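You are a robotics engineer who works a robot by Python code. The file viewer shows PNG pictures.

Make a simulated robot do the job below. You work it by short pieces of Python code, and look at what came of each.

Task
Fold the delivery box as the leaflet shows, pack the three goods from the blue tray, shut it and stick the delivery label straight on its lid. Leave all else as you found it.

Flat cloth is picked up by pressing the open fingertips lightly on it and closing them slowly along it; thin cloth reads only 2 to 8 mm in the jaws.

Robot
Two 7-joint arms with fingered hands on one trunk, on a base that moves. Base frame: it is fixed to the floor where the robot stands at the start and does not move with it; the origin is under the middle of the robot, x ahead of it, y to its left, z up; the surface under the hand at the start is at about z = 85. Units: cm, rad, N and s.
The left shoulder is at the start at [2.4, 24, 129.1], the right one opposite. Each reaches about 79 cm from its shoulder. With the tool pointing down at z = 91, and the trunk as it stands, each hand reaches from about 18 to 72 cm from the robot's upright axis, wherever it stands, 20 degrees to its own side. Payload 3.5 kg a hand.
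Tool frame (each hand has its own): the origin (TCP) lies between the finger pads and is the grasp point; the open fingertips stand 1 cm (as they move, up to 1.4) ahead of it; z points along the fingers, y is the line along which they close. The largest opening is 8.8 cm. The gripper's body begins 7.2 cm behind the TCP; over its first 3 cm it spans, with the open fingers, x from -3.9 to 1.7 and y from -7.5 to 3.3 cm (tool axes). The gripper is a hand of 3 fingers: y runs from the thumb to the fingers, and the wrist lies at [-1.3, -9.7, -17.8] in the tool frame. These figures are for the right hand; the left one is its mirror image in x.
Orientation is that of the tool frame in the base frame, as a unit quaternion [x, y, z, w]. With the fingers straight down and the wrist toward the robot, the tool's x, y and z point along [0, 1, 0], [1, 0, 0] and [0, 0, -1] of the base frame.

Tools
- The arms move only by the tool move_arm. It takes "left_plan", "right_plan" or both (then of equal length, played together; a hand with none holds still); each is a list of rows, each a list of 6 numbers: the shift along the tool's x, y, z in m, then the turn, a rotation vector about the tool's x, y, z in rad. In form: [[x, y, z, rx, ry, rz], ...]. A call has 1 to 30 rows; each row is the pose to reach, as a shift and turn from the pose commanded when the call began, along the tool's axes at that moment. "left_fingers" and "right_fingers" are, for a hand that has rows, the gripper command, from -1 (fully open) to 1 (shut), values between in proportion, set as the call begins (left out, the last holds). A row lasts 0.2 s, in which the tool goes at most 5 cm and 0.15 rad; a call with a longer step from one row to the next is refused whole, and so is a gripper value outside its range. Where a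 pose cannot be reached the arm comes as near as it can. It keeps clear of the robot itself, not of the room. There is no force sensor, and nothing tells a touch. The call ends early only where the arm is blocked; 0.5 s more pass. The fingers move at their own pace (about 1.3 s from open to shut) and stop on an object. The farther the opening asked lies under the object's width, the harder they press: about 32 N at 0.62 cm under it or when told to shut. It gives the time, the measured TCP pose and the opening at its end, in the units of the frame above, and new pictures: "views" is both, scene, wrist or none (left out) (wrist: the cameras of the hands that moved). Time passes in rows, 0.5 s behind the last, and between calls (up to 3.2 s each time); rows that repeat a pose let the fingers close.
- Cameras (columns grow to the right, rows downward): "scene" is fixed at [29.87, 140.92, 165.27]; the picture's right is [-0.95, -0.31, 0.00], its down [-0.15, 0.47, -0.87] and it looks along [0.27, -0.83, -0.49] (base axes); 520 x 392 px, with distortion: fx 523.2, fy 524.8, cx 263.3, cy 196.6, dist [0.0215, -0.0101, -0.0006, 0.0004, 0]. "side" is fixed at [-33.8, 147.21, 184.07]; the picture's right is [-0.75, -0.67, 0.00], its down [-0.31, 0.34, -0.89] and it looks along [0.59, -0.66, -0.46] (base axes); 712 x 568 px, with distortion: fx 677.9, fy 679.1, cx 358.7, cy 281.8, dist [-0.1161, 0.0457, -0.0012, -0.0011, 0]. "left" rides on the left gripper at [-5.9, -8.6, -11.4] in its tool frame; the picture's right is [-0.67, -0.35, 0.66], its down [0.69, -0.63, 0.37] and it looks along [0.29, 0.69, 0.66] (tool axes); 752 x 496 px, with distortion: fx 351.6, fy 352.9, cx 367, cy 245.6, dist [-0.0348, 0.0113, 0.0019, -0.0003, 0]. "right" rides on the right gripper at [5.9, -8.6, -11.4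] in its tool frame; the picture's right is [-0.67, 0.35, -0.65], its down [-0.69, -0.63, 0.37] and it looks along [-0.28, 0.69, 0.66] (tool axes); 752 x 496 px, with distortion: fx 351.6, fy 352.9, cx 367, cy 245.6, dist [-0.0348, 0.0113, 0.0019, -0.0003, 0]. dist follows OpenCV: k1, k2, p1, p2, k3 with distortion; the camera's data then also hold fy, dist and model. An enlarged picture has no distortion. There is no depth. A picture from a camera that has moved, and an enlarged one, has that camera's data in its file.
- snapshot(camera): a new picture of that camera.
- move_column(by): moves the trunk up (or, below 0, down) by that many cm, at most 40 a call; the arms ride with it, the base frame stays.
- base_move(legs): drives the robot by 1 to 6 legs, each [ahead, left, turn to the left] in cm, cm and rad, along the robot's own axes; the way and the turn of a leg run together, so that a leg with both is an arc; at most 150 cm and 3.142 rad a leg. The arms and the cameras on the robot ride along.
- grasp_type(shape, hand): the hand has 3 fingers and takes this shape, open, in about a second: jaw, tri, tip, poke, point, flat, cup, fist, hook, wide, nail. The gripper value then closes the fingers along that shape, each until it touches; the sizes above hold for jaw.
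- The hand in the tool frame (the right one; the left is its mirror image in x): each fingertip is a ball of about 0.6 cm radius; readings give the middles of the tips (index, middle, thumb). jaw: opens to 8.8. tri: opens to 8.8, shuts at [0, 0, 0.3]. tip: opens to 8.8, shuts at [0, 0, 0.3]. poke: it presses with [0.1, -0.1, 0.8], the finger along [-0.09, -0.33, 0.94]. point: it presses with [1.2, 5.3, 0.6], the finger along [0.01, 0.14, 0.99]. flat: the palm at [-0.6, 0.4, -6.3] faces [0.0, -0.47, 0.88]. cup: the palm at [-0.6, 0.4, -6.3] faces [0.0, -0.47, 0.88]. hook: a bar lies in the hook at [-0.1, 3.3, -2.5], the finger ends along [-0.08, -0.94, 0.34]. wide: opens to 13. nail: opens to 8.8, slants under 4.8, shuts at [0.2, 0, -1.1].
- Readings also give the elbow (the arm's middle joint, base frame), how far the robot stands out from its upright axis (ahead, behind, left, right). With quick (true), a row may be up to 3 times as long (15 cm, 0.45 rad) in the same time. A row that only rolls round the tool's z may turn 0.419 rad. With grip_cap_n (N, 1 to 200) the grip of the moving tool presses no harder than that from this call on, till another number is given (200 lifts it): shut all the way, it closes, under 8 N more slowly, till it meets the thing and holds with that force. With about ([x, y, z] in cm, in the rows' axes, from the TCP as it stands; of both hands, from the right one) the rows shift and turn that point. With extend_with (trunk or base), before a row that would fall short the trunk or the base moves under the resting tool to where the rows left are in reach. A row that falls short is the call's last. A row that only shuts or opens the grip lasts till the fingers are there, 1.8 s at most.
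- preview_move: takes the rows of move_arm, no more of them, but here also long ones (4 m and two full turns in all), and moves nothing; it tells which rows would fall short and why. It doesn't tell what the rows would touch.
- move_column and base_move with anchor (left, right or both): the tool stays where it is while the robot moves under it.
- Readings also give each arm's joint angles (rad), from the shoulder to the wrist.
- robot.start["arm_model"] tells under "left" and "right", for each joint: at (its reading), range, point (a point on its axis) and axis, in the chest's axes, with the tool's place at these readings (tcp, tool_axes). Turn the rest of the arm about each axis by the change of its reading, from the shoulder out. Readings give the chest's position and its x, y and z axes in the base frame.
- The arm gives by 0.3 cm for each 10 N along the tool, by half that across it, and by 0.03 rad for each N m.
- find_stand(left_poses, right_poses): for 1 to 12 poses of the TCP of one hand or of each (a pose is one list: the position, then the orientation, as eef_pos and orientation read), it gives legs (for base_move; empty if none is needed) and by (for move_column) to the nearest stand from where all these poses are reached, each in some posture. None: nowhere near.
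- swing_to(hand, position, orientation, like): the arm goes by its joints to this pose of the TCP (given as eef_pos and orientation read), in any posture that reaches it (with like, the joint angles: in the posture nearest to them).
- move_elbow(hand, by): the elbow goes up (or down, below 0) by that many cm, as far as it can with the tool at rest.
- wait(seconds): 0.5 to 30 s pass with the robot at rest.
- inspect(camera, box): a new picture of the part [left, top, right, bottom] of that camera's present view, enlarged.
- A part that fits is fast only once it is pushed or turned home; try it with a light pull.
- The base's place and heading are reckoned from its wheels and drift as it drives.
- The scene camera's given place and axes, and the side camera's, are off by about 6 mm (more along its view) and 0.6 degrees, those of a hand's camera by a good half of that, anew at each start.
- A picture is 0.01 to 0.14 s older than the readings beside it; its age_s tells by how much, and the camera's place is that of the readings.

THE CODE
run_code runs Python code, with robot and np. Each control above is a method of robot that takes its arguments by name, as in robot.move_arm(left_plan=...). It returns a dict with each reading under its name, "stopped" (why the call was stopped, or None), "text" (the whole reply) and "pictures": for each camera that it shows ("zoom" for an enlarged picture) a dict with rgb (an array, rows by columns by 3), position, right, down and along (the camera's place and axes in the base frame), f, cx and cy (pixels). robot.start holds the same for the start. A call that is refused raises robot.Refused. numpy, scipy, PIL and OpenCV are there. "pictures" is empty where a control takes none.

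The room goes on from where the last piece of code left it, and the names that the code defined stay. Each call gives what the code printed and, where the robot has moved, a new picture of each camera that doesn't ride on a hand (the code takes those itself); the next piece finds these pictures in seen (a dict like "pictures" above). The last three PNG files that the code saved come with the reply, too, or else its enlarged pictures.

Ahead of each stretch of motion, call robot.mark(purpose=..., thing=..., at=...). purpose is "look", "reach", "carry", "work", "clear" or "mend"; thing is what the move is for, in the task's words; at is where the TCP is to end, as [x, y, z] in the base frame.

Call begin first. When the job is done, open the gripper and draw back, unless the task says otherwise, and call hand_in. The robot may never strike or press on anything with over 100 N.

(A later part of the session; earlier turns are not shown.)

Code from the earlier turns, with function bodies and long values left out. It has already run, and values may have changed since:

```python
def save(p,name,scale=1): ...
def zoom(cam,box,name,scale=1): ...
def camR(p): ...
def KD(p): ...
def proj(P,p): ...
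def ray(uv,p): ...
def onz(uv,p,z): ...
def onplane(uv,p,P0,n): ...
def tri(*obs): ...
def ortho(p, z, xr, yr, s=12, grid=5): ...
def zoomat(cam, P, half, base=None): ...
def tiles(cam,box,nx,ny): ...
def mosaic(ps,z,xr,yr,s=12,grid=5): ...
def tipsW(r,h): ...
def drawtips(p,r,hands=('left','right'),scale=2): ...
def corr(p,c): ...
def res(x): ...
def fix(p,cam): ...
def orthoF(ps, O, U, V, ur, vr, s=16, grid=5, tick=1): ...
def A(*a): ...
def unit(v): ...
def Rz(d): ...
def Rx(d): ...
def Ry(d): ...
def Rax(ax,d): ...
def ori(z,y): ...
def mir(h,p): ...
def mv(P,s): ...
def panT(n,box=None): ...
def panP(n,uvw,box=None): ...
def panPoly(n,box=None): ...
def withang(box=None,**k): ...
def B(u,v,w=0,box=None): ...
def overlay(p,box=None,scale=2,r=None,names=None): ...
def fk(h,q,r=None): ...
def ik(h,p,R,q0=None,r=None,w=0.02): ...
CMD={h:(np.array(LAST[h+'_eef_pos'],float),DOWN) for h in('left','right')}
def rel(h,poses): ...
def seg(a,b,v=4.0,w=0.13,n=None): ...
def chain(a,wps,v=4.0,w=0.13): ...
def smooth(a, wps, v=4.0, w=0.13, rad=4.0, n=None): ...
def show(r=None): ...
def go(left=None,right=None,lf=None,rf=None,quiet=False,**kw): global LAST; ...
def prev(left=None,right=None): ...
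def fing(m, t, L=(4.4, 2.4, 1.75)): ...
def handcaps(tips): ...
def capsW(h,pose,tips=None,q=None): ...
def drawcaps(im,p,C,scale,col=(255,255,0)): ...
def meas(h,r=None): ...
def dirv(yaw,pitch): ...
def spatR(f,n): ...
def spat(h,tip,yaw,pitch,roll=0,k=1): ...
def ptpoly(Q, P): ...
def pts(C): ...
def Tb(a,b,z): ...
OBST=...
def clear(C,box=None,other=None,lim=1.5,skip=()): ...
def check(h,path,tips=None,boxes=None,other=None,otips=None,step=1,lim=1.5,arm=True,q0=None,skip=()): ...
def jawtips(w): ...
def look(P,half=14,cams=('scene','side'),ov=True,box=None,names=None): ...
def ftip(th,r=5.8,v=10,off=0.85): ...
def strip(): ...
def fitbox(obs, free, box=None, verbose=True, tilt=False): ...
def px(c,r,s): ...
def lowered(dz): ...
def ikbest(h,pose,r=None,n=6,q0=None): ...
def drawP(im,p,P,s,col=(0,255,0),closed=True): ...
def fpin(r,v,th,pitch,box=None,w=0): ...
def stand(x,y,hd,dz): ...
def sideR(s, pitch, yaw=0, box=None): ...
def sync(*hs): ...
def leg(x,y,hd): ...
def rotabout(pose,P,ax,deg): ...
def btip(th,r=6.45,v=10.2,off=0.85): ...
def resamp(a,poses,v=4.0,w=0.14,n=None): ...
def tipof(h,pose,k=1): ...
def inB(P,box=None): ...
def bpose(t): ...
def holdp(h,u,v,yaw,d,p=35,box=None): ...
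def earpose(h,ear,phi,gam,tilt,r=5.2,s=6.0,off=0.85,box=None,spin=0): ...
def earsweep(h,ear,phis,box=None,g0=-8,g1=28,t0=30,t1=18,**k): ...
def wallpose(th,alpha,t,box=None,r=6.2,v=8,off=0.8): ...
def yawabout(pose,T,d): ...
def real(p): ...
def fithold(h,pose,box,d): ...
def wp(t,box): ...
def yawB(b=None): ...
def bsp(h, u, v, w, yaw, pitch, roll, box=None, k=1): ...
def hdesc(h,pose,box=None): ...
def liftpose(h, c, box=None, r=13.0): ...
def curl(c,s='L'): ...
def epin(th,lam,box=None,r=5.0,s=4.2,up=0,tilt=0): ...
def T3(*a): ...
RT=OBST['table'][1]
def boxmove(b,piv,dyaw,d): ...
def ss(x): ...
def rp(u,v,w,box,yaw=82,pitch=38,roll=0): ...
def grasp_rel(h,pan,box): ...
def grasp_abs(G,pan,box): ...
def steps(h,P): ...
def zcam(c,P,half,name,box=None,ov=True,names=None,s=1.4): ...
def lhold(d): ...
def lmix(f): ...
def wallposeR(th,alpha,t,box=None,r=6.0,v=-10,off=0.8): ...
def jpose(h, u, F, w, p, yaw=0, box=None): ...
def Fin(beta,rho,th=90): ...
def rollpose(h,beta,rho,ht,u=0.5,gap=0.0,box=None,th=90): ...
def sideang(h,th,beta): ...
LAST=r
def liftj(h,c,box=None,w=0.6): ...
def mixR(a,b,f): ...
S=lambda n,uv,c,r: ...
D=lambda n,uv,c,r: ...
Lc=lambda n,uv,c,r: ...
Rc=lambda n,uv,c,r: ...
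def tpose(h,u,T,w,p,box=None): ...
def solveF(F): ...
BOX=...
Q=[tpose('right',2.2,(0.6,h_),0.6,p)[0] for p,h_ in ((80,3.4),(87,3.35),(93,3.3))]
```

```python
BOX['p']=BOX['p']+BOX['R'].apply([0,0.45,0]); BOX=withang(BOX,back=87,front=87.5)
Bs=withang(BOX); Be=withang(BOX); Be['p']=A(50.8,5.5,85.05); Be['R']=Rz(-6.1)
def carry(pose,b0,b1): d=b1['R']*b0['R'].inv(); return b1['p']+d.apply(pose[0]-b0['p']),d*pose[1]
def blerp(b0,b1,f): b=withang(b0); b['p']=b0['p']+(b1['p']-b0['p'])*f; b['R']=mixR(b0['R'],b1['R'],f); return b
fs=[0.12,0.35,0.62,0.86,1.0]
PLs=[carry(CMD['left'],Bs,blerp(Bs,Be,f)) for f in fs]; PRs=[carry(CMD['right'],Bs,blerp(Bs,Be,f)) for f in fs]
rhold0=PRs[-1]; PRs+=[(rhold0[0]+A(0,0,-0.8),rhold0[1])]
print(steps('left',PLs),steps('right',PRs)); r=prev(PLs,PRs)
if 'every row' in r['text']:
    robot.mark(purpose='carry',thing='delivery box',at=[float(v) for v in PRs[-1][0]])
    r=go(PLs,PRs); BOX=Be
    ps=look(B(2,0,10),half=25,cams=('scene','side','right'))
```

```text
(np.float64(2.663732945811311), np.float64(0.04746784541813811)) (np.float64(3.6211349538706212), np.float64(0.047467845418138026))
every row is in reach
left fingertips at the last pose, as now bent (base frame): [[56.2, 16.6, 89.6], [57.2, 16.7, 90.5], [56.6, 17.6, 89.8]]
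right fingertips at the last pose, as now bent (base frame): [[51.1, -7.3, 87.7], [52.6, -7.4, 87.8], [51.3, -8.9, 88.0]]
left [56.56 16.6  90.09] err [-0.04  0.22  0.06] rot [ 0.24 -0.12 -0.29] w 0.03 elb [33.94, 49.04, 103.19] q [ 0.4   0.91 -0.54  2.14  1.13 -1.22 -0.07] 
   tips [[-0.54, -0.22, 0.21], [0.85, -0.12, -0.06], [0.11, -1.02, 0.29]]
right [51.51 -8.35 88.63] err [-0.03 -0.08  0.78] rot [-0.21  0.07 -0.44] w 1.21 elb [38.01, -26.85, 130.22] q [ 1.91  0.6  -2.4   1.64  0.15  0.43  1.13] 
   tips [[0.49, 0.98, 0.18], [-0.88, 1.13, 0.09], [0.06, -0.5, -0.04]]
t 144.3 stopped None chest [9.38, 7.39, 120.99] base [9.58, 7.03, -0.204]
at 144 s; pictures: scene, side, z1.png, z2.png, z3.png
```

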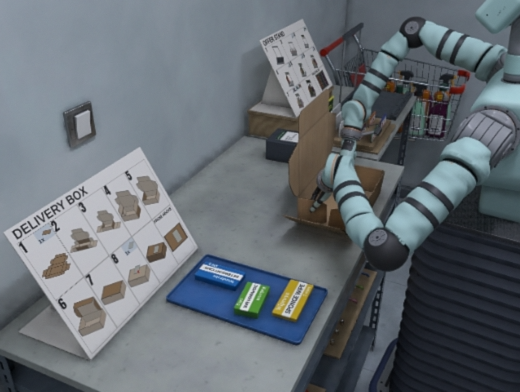

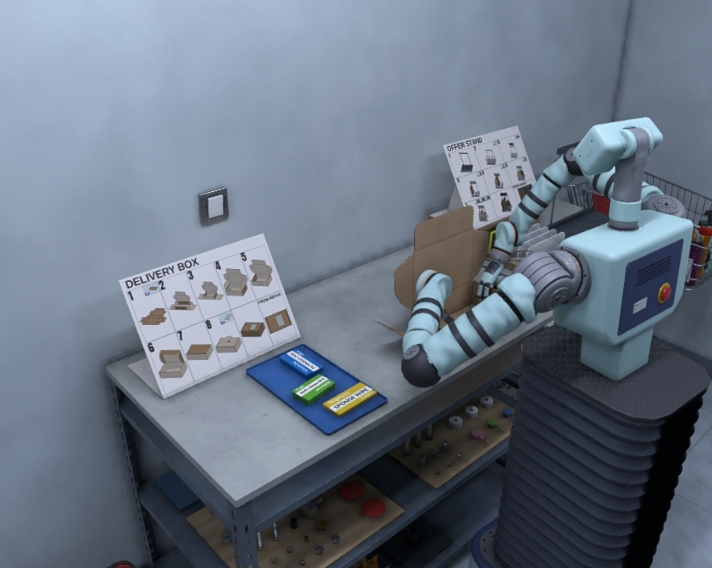

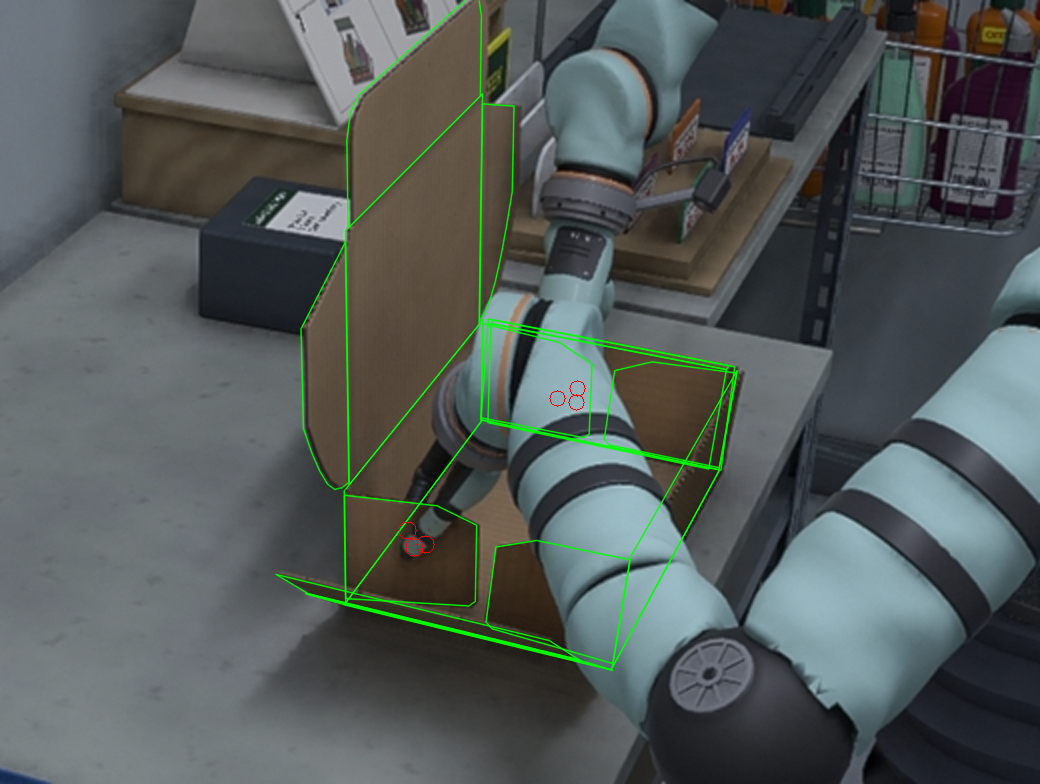

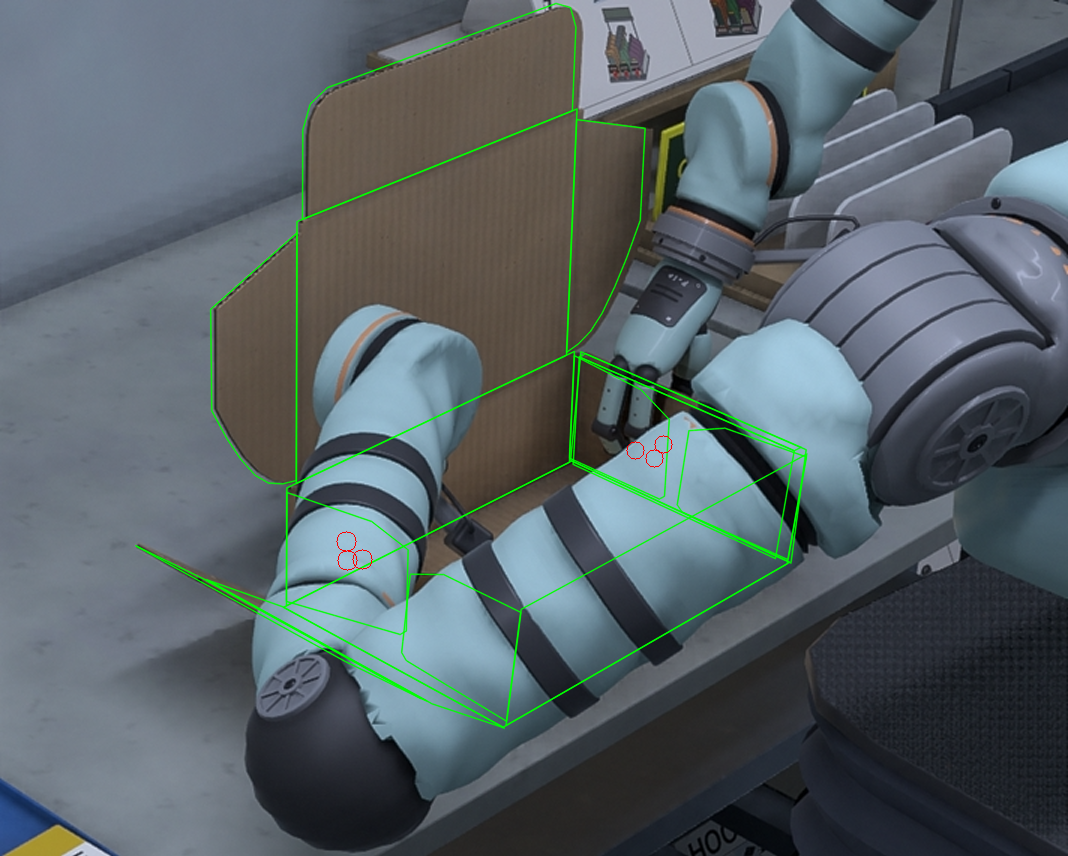

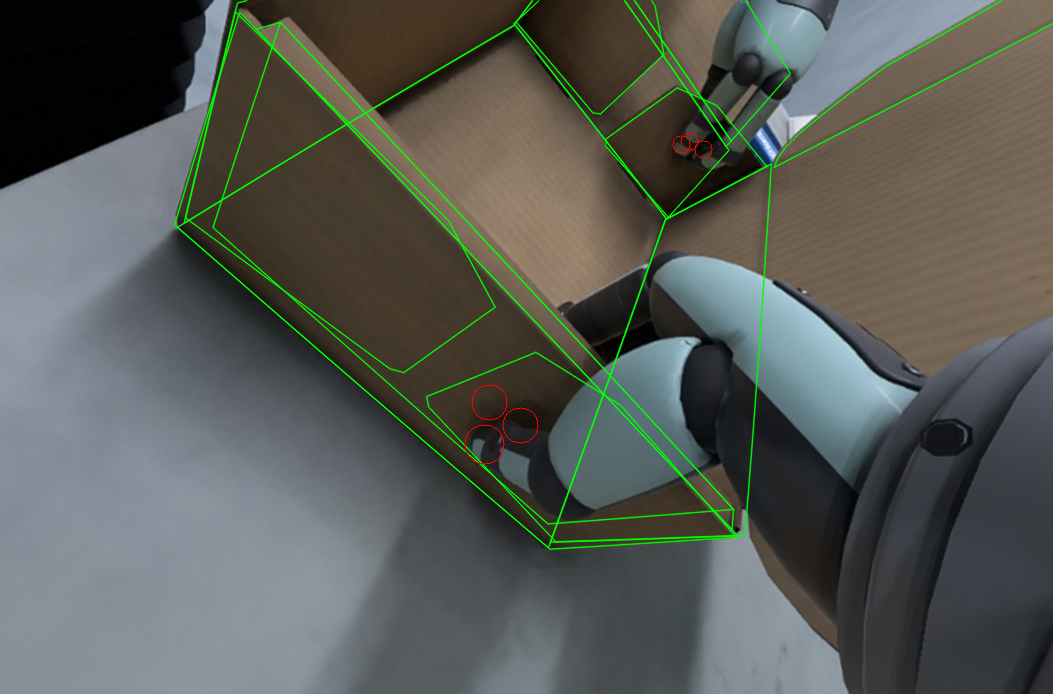

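```python
BOX=withang(BOX,beL=95)
c0=CMD['left']; up=c0[1].apply([0,0,-1])
w_=2.6
a0=jpose('left',1.5,(12.3,6.9),w_,42,0)
W=[(c0[0]+up*1.0,c0[1]),(c0[0]+up*5.2,c0[1]),jpose('left',1.5,(7,13.5),w_,68,3),jpose('left',1.5,(15.3,11.5),w_,52,0),jpose('left',1.5,(16,7.4),w_,43,0),a0]
pL=[c0]+smooth(c0,W,v=4,w=0.14,rad=2); print(len(pL),steps('left',pL))
OBST['sponge']=(A(53,50.5,86.3),RT,A(4,7,1.3)); OBST['bar']=(A(62,54,86.8),RT,A(4,6,1.8))
q=check('left',pL,jawtips(w_),BOX,other=[meas('right')],q0=np.array(LAST['left_joint angles']),lim=3)
def lift2(c,w): return jpose('left',1.5,(np.interp(c,[29,60,90],[14.1,13.7,13.6])*np.cos(np.radians(c)),np.interp(c,[29,60,90],[14.1,13.7,13.6])*np.sin(np.radians(c))),w,np.interp(c,[29,55],[42,34]),0)
pL2=[lift2(c,w_) for c in (37,46,55,62)]
q=check('left',pL2,jawtips(w_),withang(BOX,outL=85),q0=q,lim=3)
r=prev(pL+pL2)
```

```text
12 (np.float64(3.778274354834121), np.float64(0.13662412205026336))
0 [56.6 16.4 90. ] back:2.0(middle2) lid:2.5(middle2) feL:2.3(thumb1) beL:-0.3(thumb2)
1 [55.1 16.1 93.5] beL:0.1(thumb2)
2 [54.5 17.2 95.1] beL:2.1(thumb2)
3 [54.5 19.6 95.8] beL:2.5(index3)
4 [54.5 22.1 96.6] 
5 [54.6 24.2 97.2] 
6 [54.6 26.7 97.9] 
7 [54.8 29.4 97.6] inL:1.2(thumb2)
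8 [55.2 33.  96.5] inL:1.8(middle3)
9 [55.5 35.7 94.6] IK0.3 inL:1.6(middle3)
10 [55.5 35.6 91.8] IK1.2 inL:1.5(middle2)
11 [55.2 32.5 90.8] IK0.3 inL:-0.8(index2) sponge:2.5(body) bar:1.9(body)
q [ 0.29  0.57  0.37  1.19  2.84 -2.42 -0.64]
0 [55.1 31.4 92.2] IK0.5 bar:2.5(body)
1 [54.9 29.8 93.7] IK0.5 
2 [54.7 28.  94.9] IK0.3 
3 [54.6 26.5 95.8] 
q [ 0.28  0.44  0.4   1.4   2.82 -2.29 -0.53]
every row is in reach
left fingertips at the last pose, as now bent (base frame): [[54.0, 26.6, 95.5], [55.3, 26.6, 95.7], [54.7, 26.9, 94.7]]
at 144 s; pictures: scene, side
```

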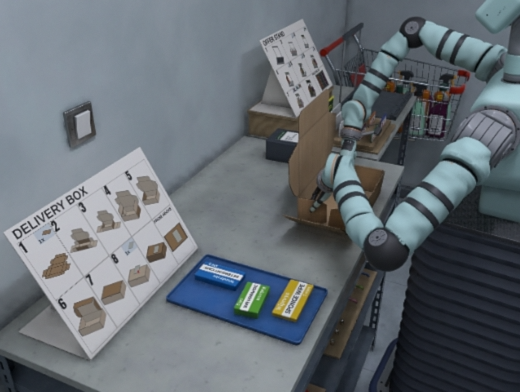

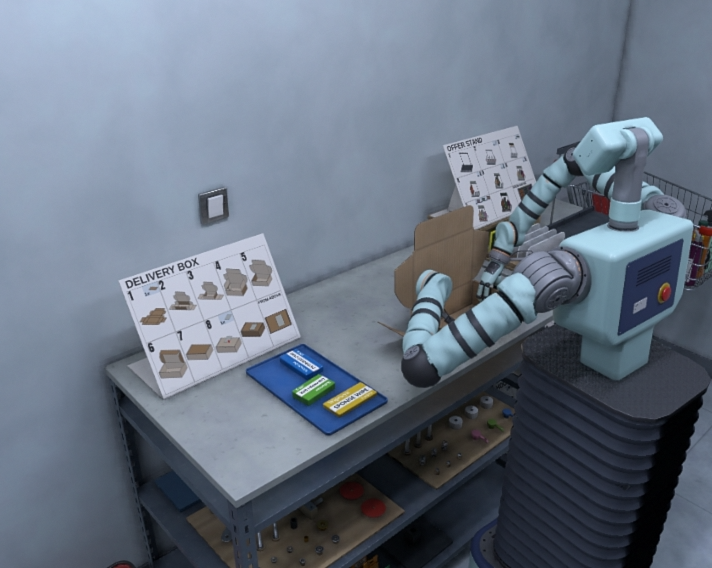

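```python
Y=28
def lift2(c,w,Y=Y): 
    rr=np.interp(c,[28,60,90],[14.2,13.8,13.7]); return jpose('left',1.5,(rr*np.cos(np.radians(c)),rr*np.sin(np.radians(c))),w,np.interp(c,[28,55],[43,35]),np.interp(c,[40,90],[Y,10]))
a0=lift2(28,w_)
W=[(c0[0]+up*1.0,c0[1]),(c0[0]+up*5.2,c0[1]),jpose('left',1.5,(7,14.3),w_,68,14),jpose('left',1.2,(15.5,12.3),w_,52,Y),jpose('left',1.0,(16,7.4),w_,44,Y),a0]
pL=[c0]+smooth(c0,W,v=4,w=0.14,rad=2); print(len(pL),steps('left',pL))
q=check('left',pL,jawtips(w_),BOX,other=[meas('right')],q0=np.array(LAST['left_joint angles']),lim=3)
pL2=[lift2(c,w_) for c in (36,45,54,62)]
q=check('left',pL2,jawtips(w_),withang(BOX,outL=85),q0=q,lim=3)
r=prev(pL+pL2); print(steps('left',pL+pL2))
```

```text
12 (np.float64(3.7582320157247224), np.float64(0.13685542472881934))
0 [56.6 16.4 90. ] back:2.0(middle2) lid:2.5(middle2) feL:2.3(thumb1) beL:-0.3(thumb2)
1 [55.1 16.1 93.5] beL:0.1(thumb2)
2 [54.5 17.7 95.4] beL:2.5(thumb2)
3 [54.4 20.1 96.2] beL:2.9(index3)
4 [54.3 22.8 97.2] 
5 [54.3 25.5 98.2] 
6 [54.2 28.4 98.7] inL:2.7(thumb2)
7 [54.3 31.3 97.8] inL:1.4(thumb2)
8 [54.4 34.3 96.9] inL:2.3(index3)
9 [54.4 35.9 95. ] inL:1.9(index3)
10 [54.4 35.7 91.7] inL:1.3(index2)
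11 [54.5 32.7 90.6] inL:-0.8(index2)
q [-0.1   0.67  0.25  1.61  2.55 -1.41 -1.11]
0 [54.4 31.5 92.1] 
1 [54.3 30.  93.7] 
2 [54.2 28.2 94.9] 
3 [54.1 26.5 95.9] 
q [-0.03  0.65  0.19  1.72  2.62 -1.41 -1.05]
every row is in reach
left fingertips at the last pose, as now bent (base frame): [[53.6, 26.4, 95.6], [54.8, 26.9, 95.9], [54.1, 27.0, 94.8]]
(np.float64(3.7582320157247224), np.float64(0.13685542472881934))
at 144 s; pictures: scene, side
```

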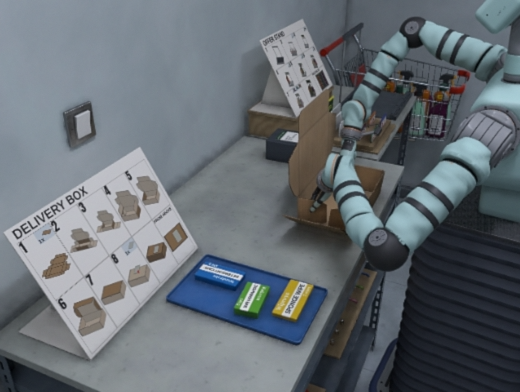

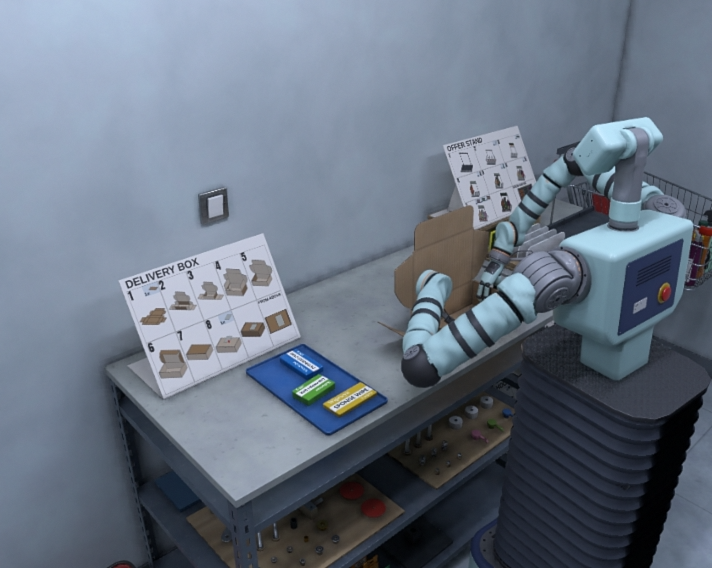

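```python
robot.mark(purpose='reach',thing='left side wall of the delivery box',at=[float(v) for v in a0[0]])
r=go(pL[:-1],lf=1-2*w_/8.8,quiet=True)
if not r['stopped']:
    robot.mark(purpose='work',thing='left side wall of the delivery box',at=[float(v) for v in pL2[-1][0]])
    r=go(pL[-1:]+pL2)
BOX=withang(BOX,beL=92,**sideang('left',63,6))
ps=look(B(2,6,10),half=22,cams=('scene','side','right'))
```

```text
left [54.19 26.7  95.96] err [0.11 0.16 0.09] rot [ 0.18 -0.11 -0.05] w 2.57 elb [22.04, 49.01, 97.55] q [-0.03  0.69  0.17  1.71  2.65 -1.39 -1.08] 
   tips [[-0.53, 1.93, 0.38], [0.95, 1.9, 0.28], [-0.03, -2.02, 0.3]]
right [51.57 -8.22 88.54] err [0.03 0.05 0.69] rot [-0.32  0.19 -0.44] w 1.24 elb [38.01, -26.85, 130.22] q [ 1.91  0.59 -2.4   1.64  0.15  0.43  1.13] 
   tips [[0.24, 1.0, 0.16], [-0.85, 1.16, 0.05], [-0.15, -0.53, -0.02]]
t 150.1 stopped None chest [9.13, 7.33, 120.93] base [9.58, 7.03, -0.204]
at 150 s; pictures: scene, side, z1.png, z2.png, z3.png
```

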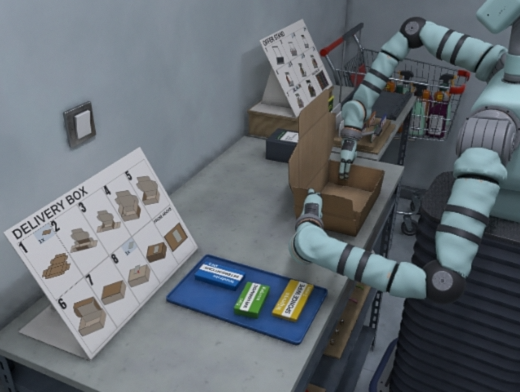

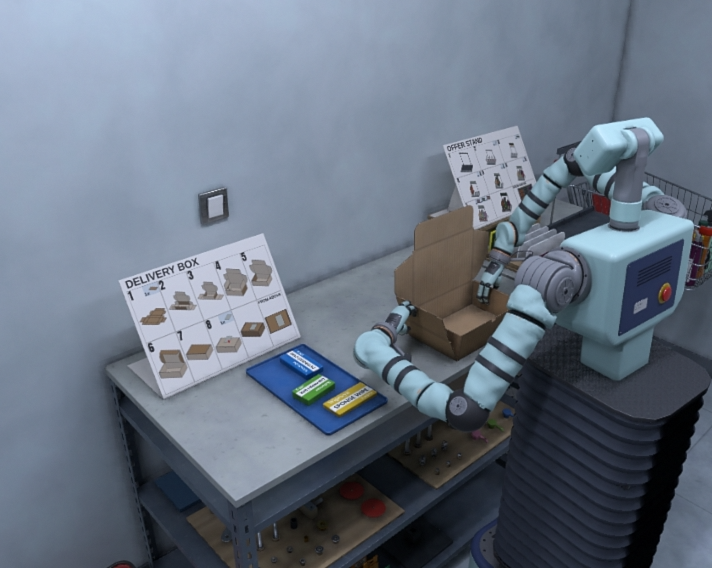

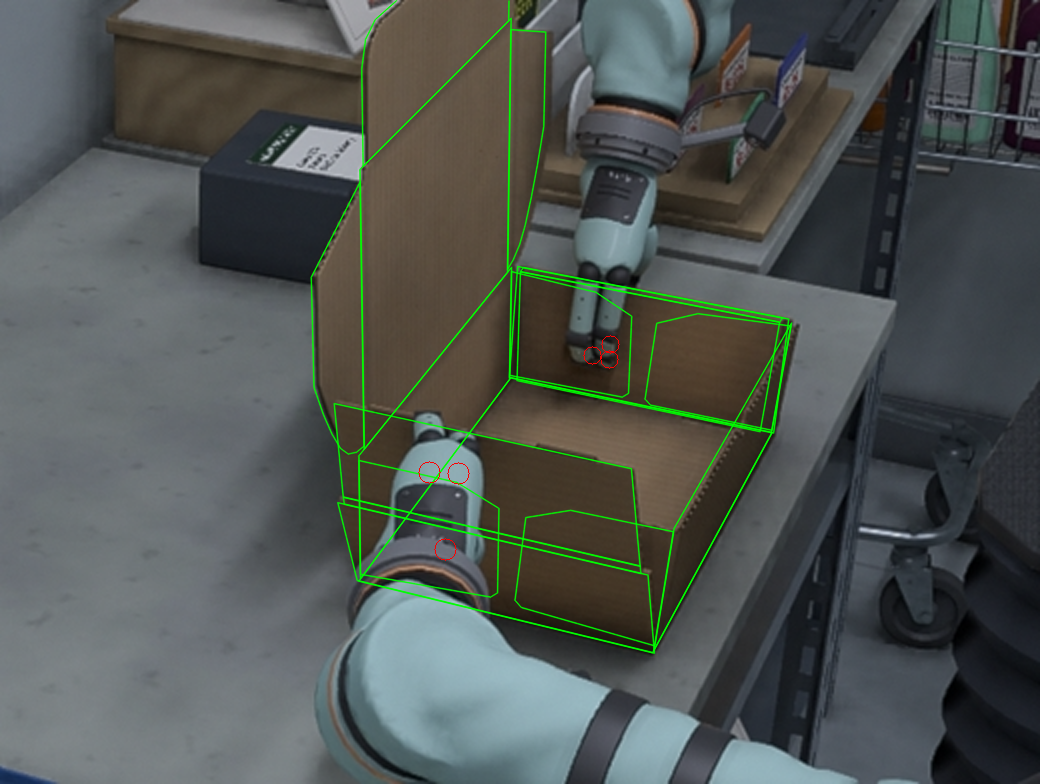

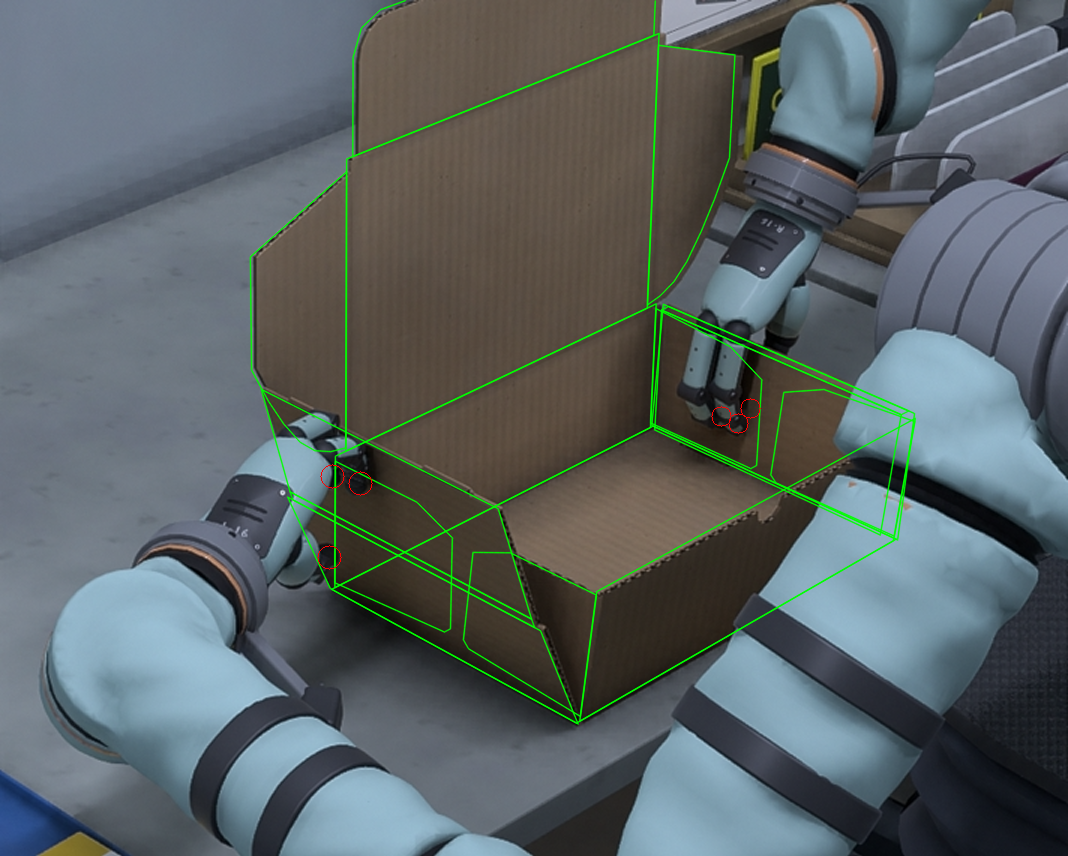

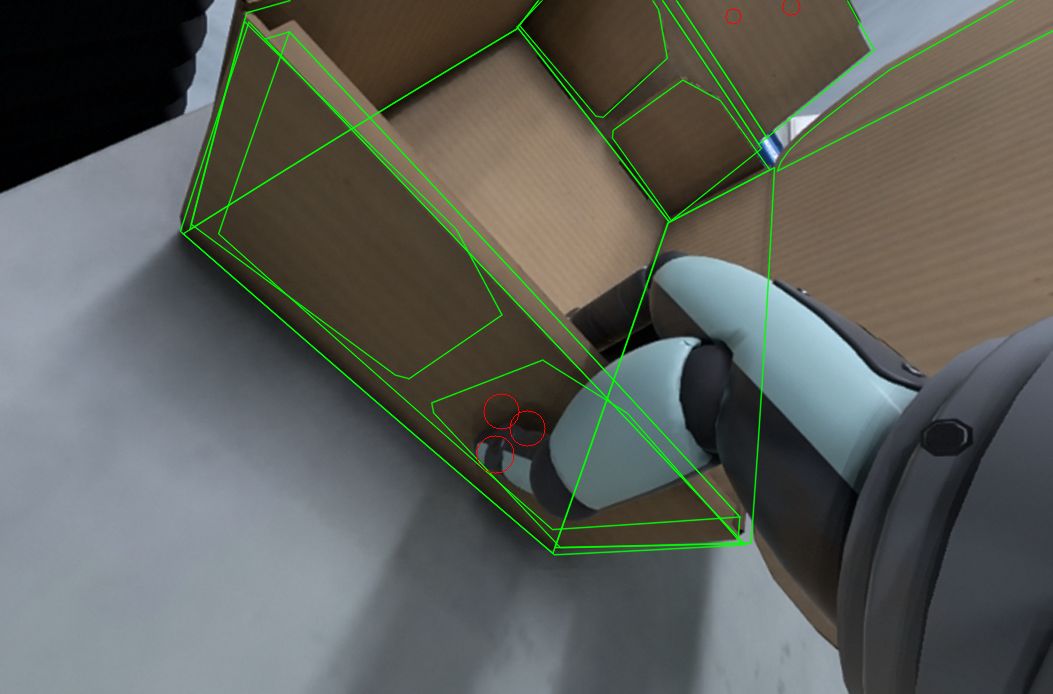

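```python
def arc(c,rr=13.7): return A(rr*np.cos(np.radians(c)),rr*np.sin(np.radians(c)))
Q=[jpose('left',1.5,arc(c),w,p,yw) for c,w,p,yw in ((66,3.4,35,18),(72,4.8,35,15),(78,6.2,35,12),(83,7.6,35,9),(87,8.2,35,7))]
check('left',Q,jawtips(8.2),withang(BOX,outL=100),q0=np.array(LAST['left_joint angles']),lim=3,skip=('outL','topL','inL'))
print(steps('left',Q)); r=prev(Q)
if 'every row' in r['text']:
    r=go(Q,lf=1-2*8.2/8.8); BOX=withang(BOX,back=87.5,**sideang('left',85,14))
    ps=look(B(4,10,10),half=14,cams=('scene','side')); pr=zcam('right',B(7,13,9),9,'z3.png',ov=False)
```

```text
0 [54.  25.9 95.9] 
1 [53.9 25.  95.8] 
2 [53.8 24.  95.6] 
3 [53.8 23.2 95.2] 
4 [53.8 22.5 95.1] 
q [ 0.13  0.69  0.01  1.59  2.74 -1.56 -1.05]
(np.float64(0.9889629715742998), np.float64(0.05235987755983))
every row is in reach
left fingertips at the last pose, as now bent (base frame): [[53.2, 21.2, 96.5], [54.6, 21.2, 96.5], [53.7, 23.4, 93.3]]
left [53.84 22.61 94.97] err [ 0.08  0.15 -0.11] rot [-0.28 -0.24  0.13] w 7.84 elb [26.49, 47.53, 97.83] q [ 0.13  0.69  0.02  1.59  2.74 -1.57 -1.05] 
   tips [[-0.57, 5.04, 0.24], [0.98, 4.73, 0.3], [-0.01, -4.66, 0.25]]
right [51.57 -8.22 88.54] err [0.03 0.05 0.69] rot [-0.32  0.19 -0.44] w 1.25 elb [38.01, -26.85, 130.22] q [ 1.91  0.59 -2.4   1.64  0.15  0.43  1.13] 
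   tips [[0.24, 1.0, 0.16], [-0.85, 1.16, 0.05], [-0.15, -0.53, -0.02]]
t 151.6 stopped None chest [9.17, 7.33, 120.93] base [9.58, 7.03, -0.204]
at 152 s; pictures: scene, side, z1.png, z2.png, z3.png
```

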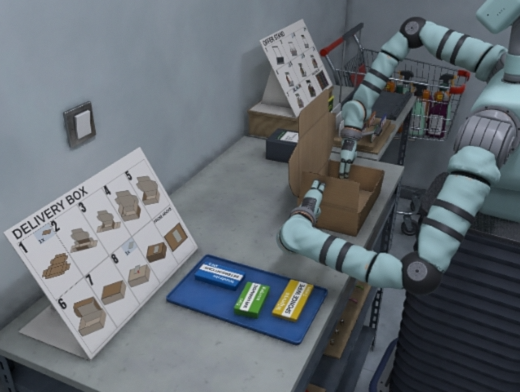

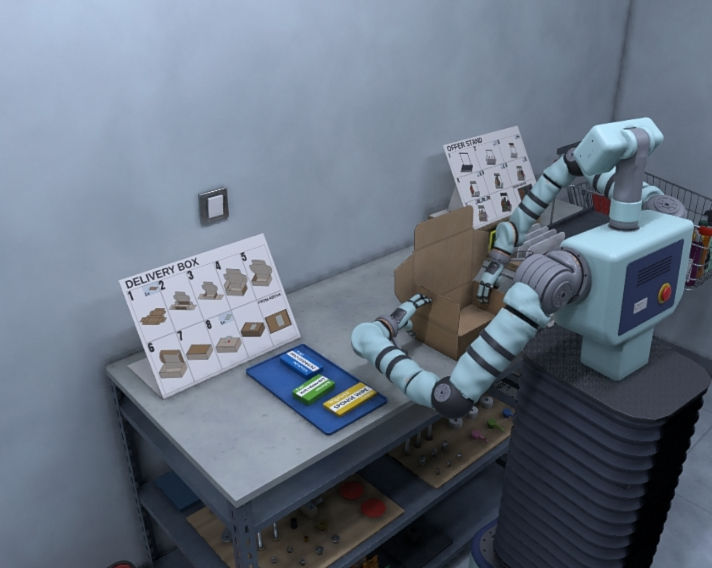

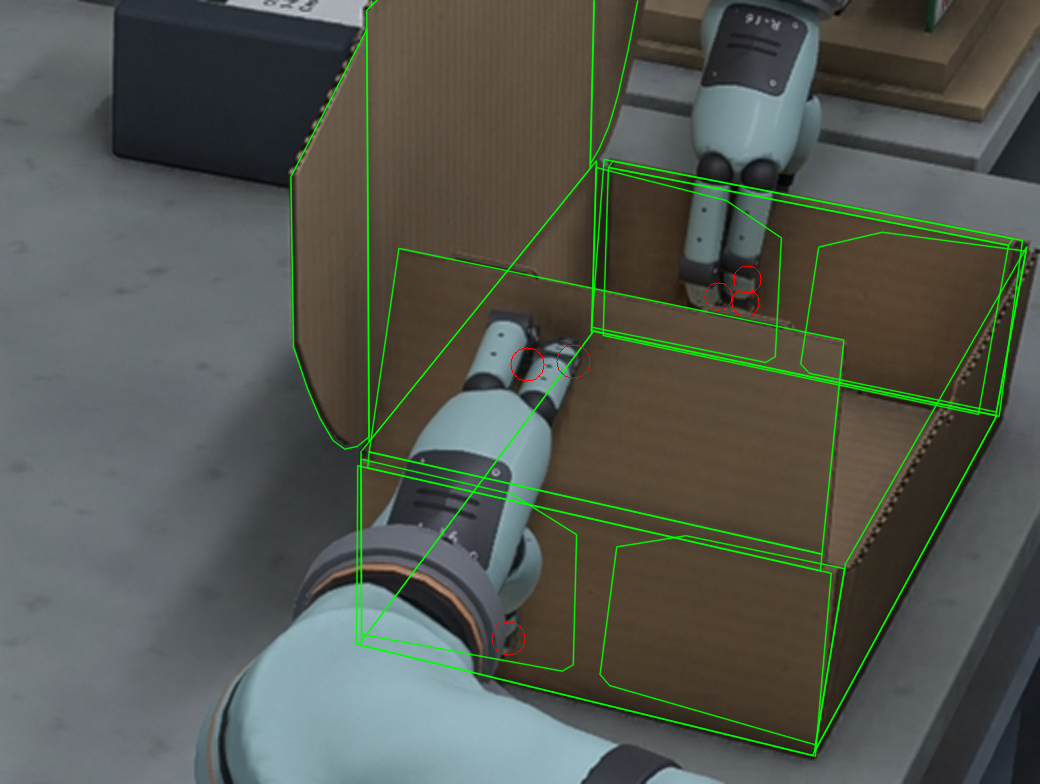

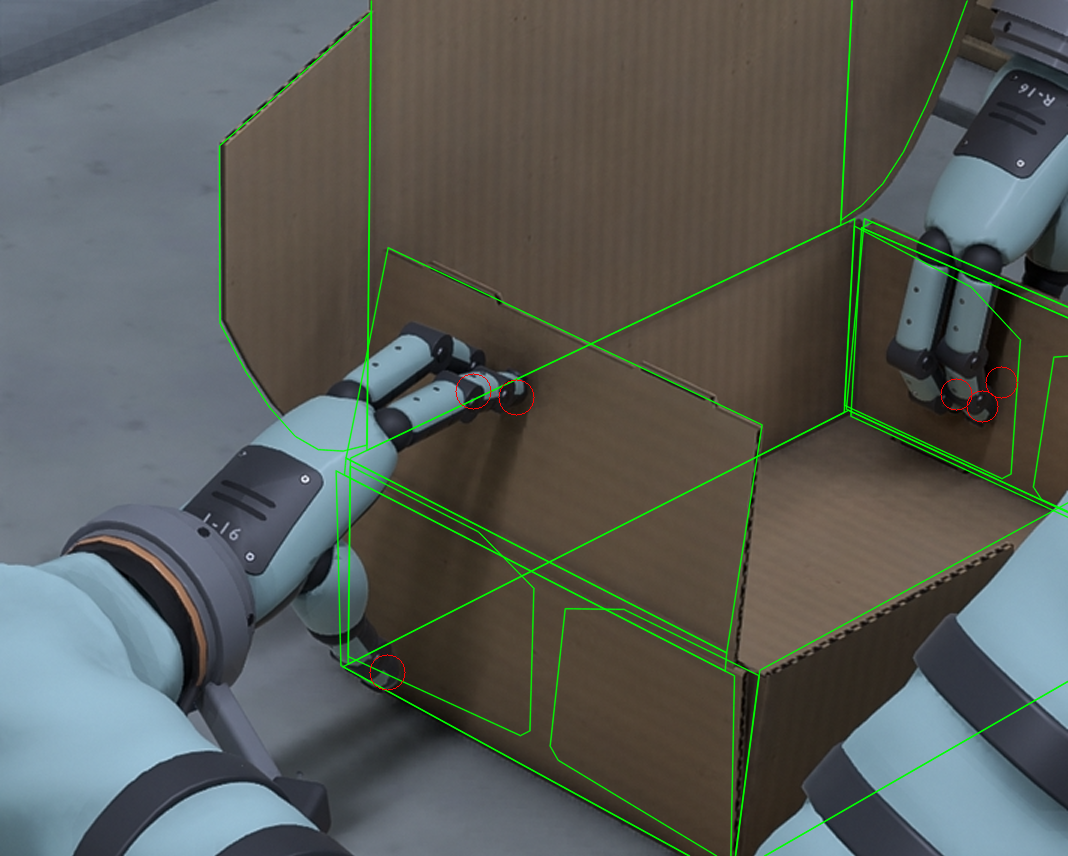

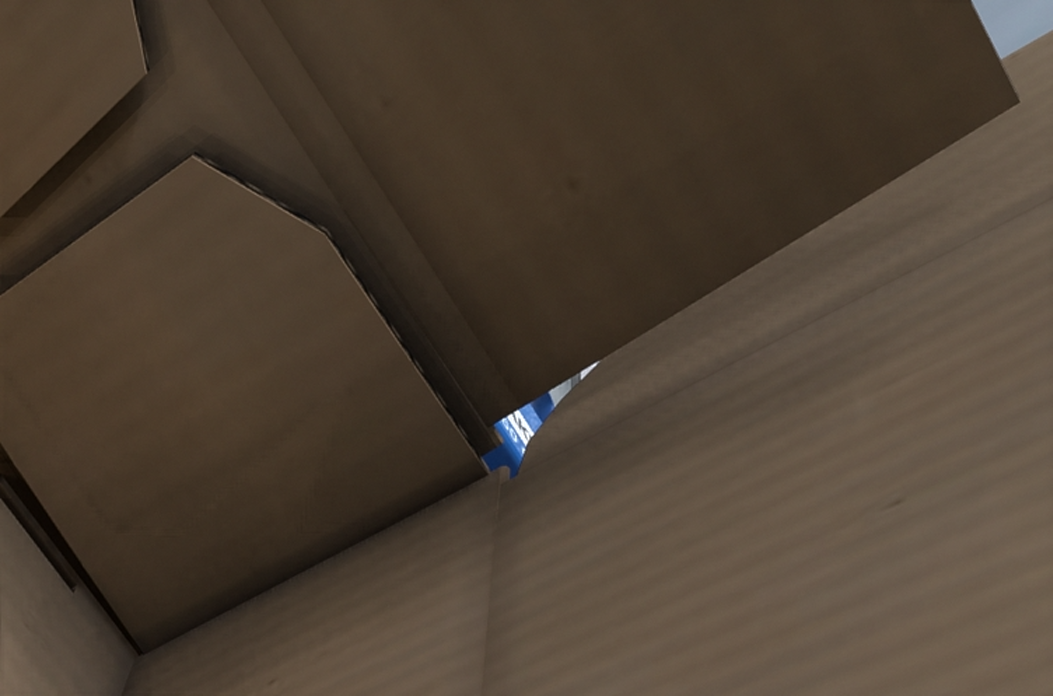

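```python
Q1=[jpose('left',1.5,Fin(b_,5.5),8.2,p,yw) for b_,p,yw in ((24,35,5),(39,35,3),(54,38,1),(69,43,0))]
Q2=[];ws=[]
for T,w,p in (((1.3,4.0),7.3,51),((0.95,3.8),6.0,59),((0.85,3.5),4.7,67),((0.85,3.2),3.6,75),((0.85,3.0),3.4,83),((0.85,2.9),3.4,89)):
    P,F=tpose('left',1.5,T,w,p); Q2.append(P); a=solveF(F); print(a,clear(capsW('left',P,jawtips(w)),withang(BOX,**sideang('left',90,a[0])),capsW('right',meas('right'),jawtips(0.6)),lim=1.5))
check('left',Q1+Q2,jawtips(4),withang(BOX,outL=100),q0=np.array(LAST['left_joint angles']),lim=3,skip=('outL','topL','inL','feL','beL','floor','table'))
print(steps('left',Q1+Q2)); r=prev(Q1+Q2)
if 'every row' in r['text']:
    r=go(Q1,quiet=True)
    if not r['stopped']: r=go(Q2,lf=1-2*3.4/8.8,grip_cap_n=200)
    BOX=withang(BOX,**sideang('left',90,a[0])); print(inB(tipsW(LAST,'left')))
    ps=look(B(2,10,6),half=14,cams=('scene','left')); pr=zcam('right',B(0,11,4),11,'z3.png',ov=False)
```

```text
[87.4  4.9] beL:1.1(thumb2) outL:0.6(thumb2) inL:0.0(middle3)
[108.4   4.7] beL:0.7(thumb2) outL:0.2(thumb2) inL:0.0(index3)
[129.9   4.6] beL:0.6(thumb2) outL:0.1(thumb2) topL:1.2(thumb1) inL:0.0(index3)
[147.7   4.8] beL:0.6(thumb2) outL:0.1(thumb2) topL:1.0(thumb1) inL:0.0(index3)
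[153.2   5.5] beL:0.6(thumb2) outL:0.1(thumb2) topL:0.5(thumb1) inL:0.0(index3)
[155.4   5.9] feL:1.4(thumb1) beL:0.5(thumb1) outL:-0.1(thumb1) topL:-0.0(thumb1) inL:0.0(index3)
0 [53.6 20.  95.3] 
1 [53.6 18.6 94.7] 
2 [53.5 17.6 93.9] 
3 [53.5 17.  93. ] 
4 [53.5 17.  92. ] 
5 [53.5 16.8 91. ] 
6 [53.5 17.  90. ] 
7 [53.6 17.4 89.2] flL:2.9(body)
8 [53.6 17.4 88.7] flL:2.6(body)
9 [53.6 17.3 88.3] flL:2.1(body)
q [ 0.48  0.85 -0.48  1.84  1.88 -1.52 -0.4 ]
(np.float64(2.432917941710825), np.float64(0.13962634015954647))
every row is in reach
left fingertips at the last pose, as now bent (base frame): [[52.5, 12.5, 88.2], [54.0, 12.6, 88.1], [54.1, 22.1, 88.1]]
left [53.65 17.4  88.62] err [0.08 0.09 0.28] rot [ 0.07 -0.29  0.14] w 3.93 elb [35.99, 47.81, 103.63] q [ 0.49  0.88 -0.49  1.85  1.88 -1.49 -0.4 ] 
   tips [[-0.6, 2.49, 0.32], [0.87, 2.81, 0.35], [-0.01, -2.17, 0.17]]
right [51.57 -8.23 88.53] err [0.03 0.04 0.68] rot [-0.2   0.18 -0.44] w 1.25 elb [38.01, -26.85, 130.22] q [ 1.91  0.59 -2.4   1.64  0.15  0.43  1.13] 
   tips [[0.24, 1.0, 0.16], [-0.85, 1.16, 0.05], [-0.15, -0.53, -0.02]]
t 154.6 stopped None chest [9.12, 7.16, 121.0] base [9.58, 7.03, -0.204]
[[ 0.98  9.64  3.29]
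 [ 2.45  9.32  3.27]
 [ 1.55 14.3   3.37]]
at 155 s; pictures: scene, side, z1.png, z2.png, z3.png
```

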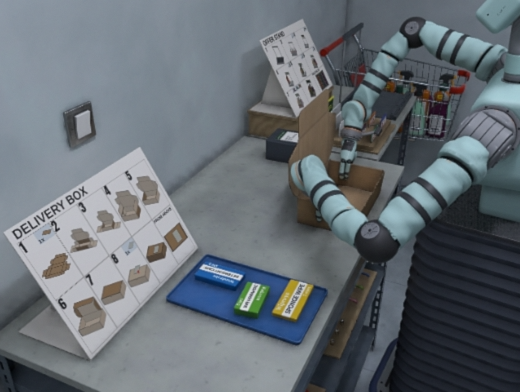

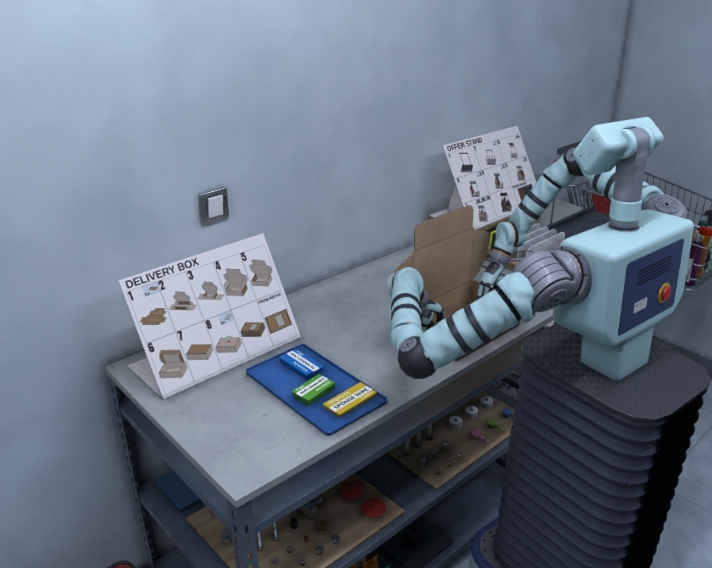

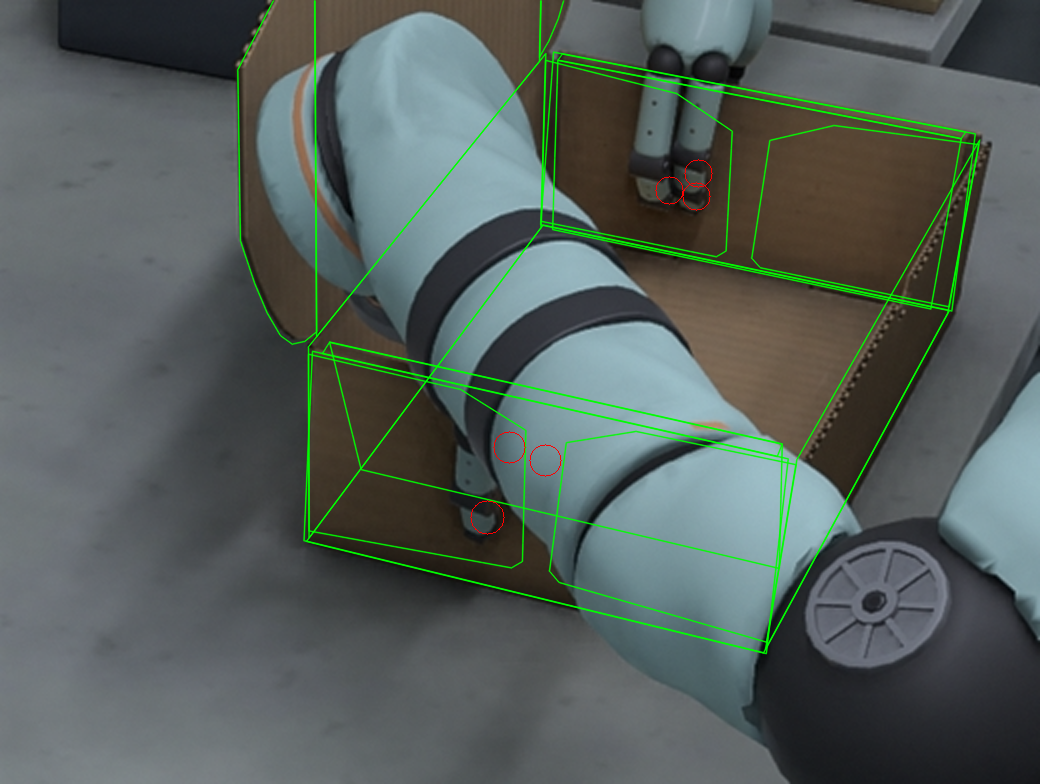

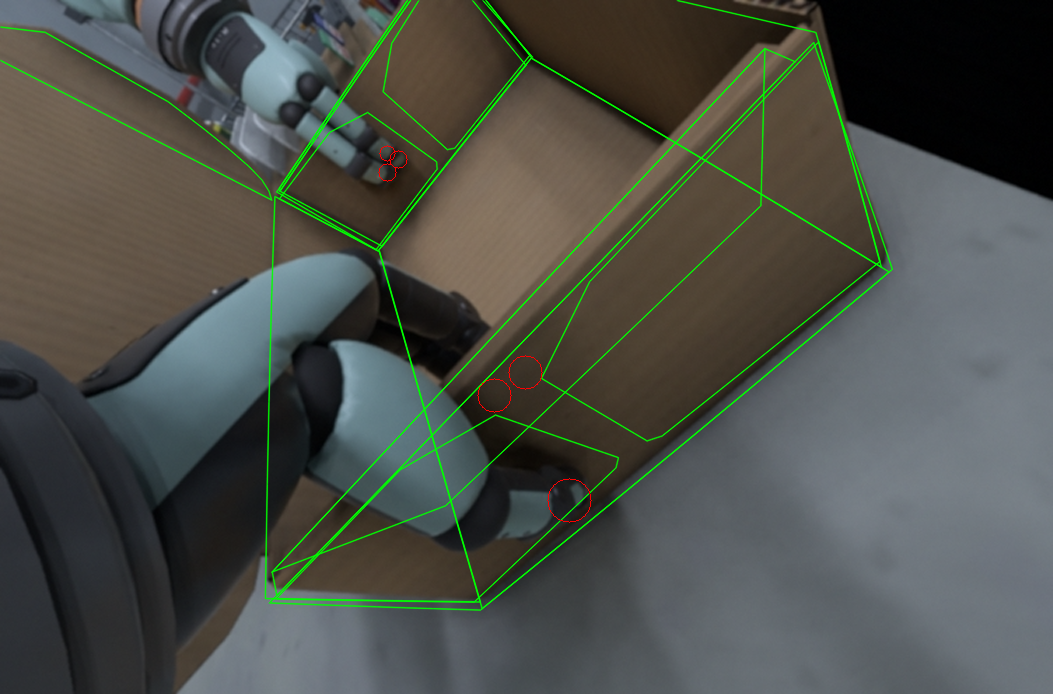

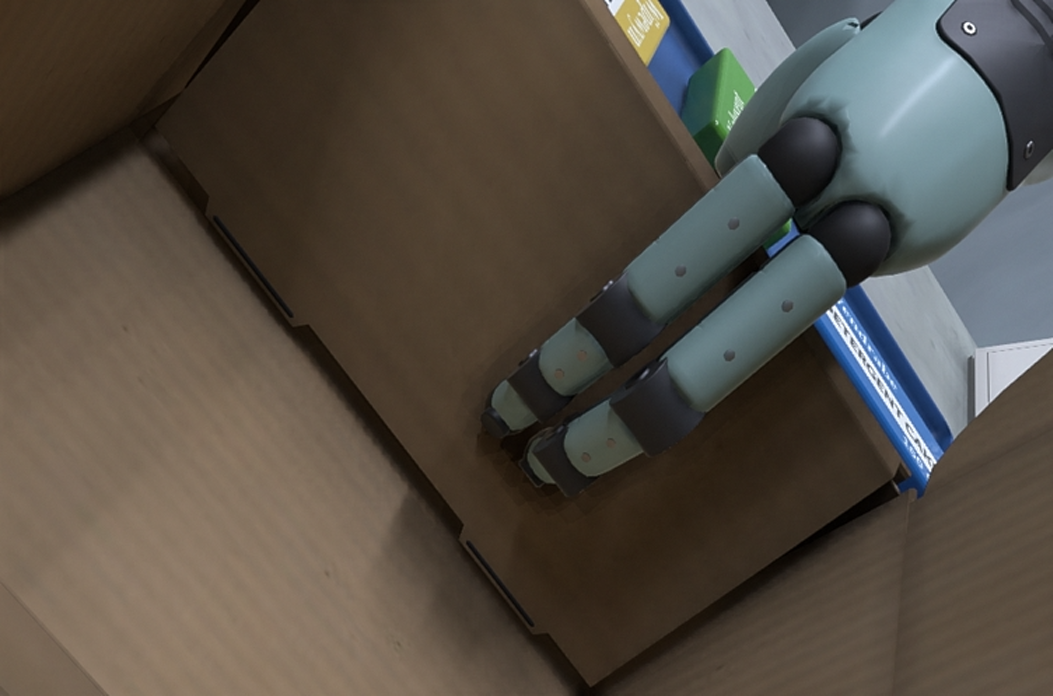

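```python
Q=[tpose('left',1.5,T,w,p)[0] for T,w,p in (((0.75,3.0),2.7,88),((0.75,3.05),1.8,84),((0.7,3.1),1.2,79),((0.7,3.1),0.8,75),((0.7,3.1),0.8,73),((0.7,3.1),0.8,73))]
print(steps('left',Q))
r=go(Q,lf=1); BOX=withang(BOX,**sideang('left',90,180)); print(inB(tipsW(LAST,'left')))
pr=zcam('right',B(0,12,2),9,'z1.png',ov=False)
```

```text
(np.float64(0.5010002252277143), np.float64(0.08726646259971646))
left [53.78 18.53 88.69] err [ 0.07 -0.06 -0.09] rot [ 0.51 -0.32  0.23] w 1.61 elb [32.6, 48.7, 101.8] q [ 0.34  0.85 -0.33  1.76  2.11 -1.43 -0.71] 
   tips [[-0.61, 0.96, 0.2], [0.91, 1.14, 0.12], [-0.02, -0.75, -0.02]]
right [51.7  -8.3  88.58] err [ 0.16 -0.03  0.73] rot [-0.33 -0.04 -0.55] w 1.2 elb [38.01, -26.85, 130.22] q [ 1.91  0.59 -2.39  1.64  0.15  0.42  1.13] 
   tips [[0.79, 0.96, 0.25], [-0.94, 1.09, 0.01], [0.05, -0.51, -0.04]]
t 157.2 stopped None chest [9.29, 7.22, 120.99] base [9.59, 7.03, -0.204]
[[ 0.97 12.29  3.72]
 [ 2.49 12.15  3.85]
 [ 1.56 14.    3.45]]
at 157 s; pictures: scene, side, z1.png
```

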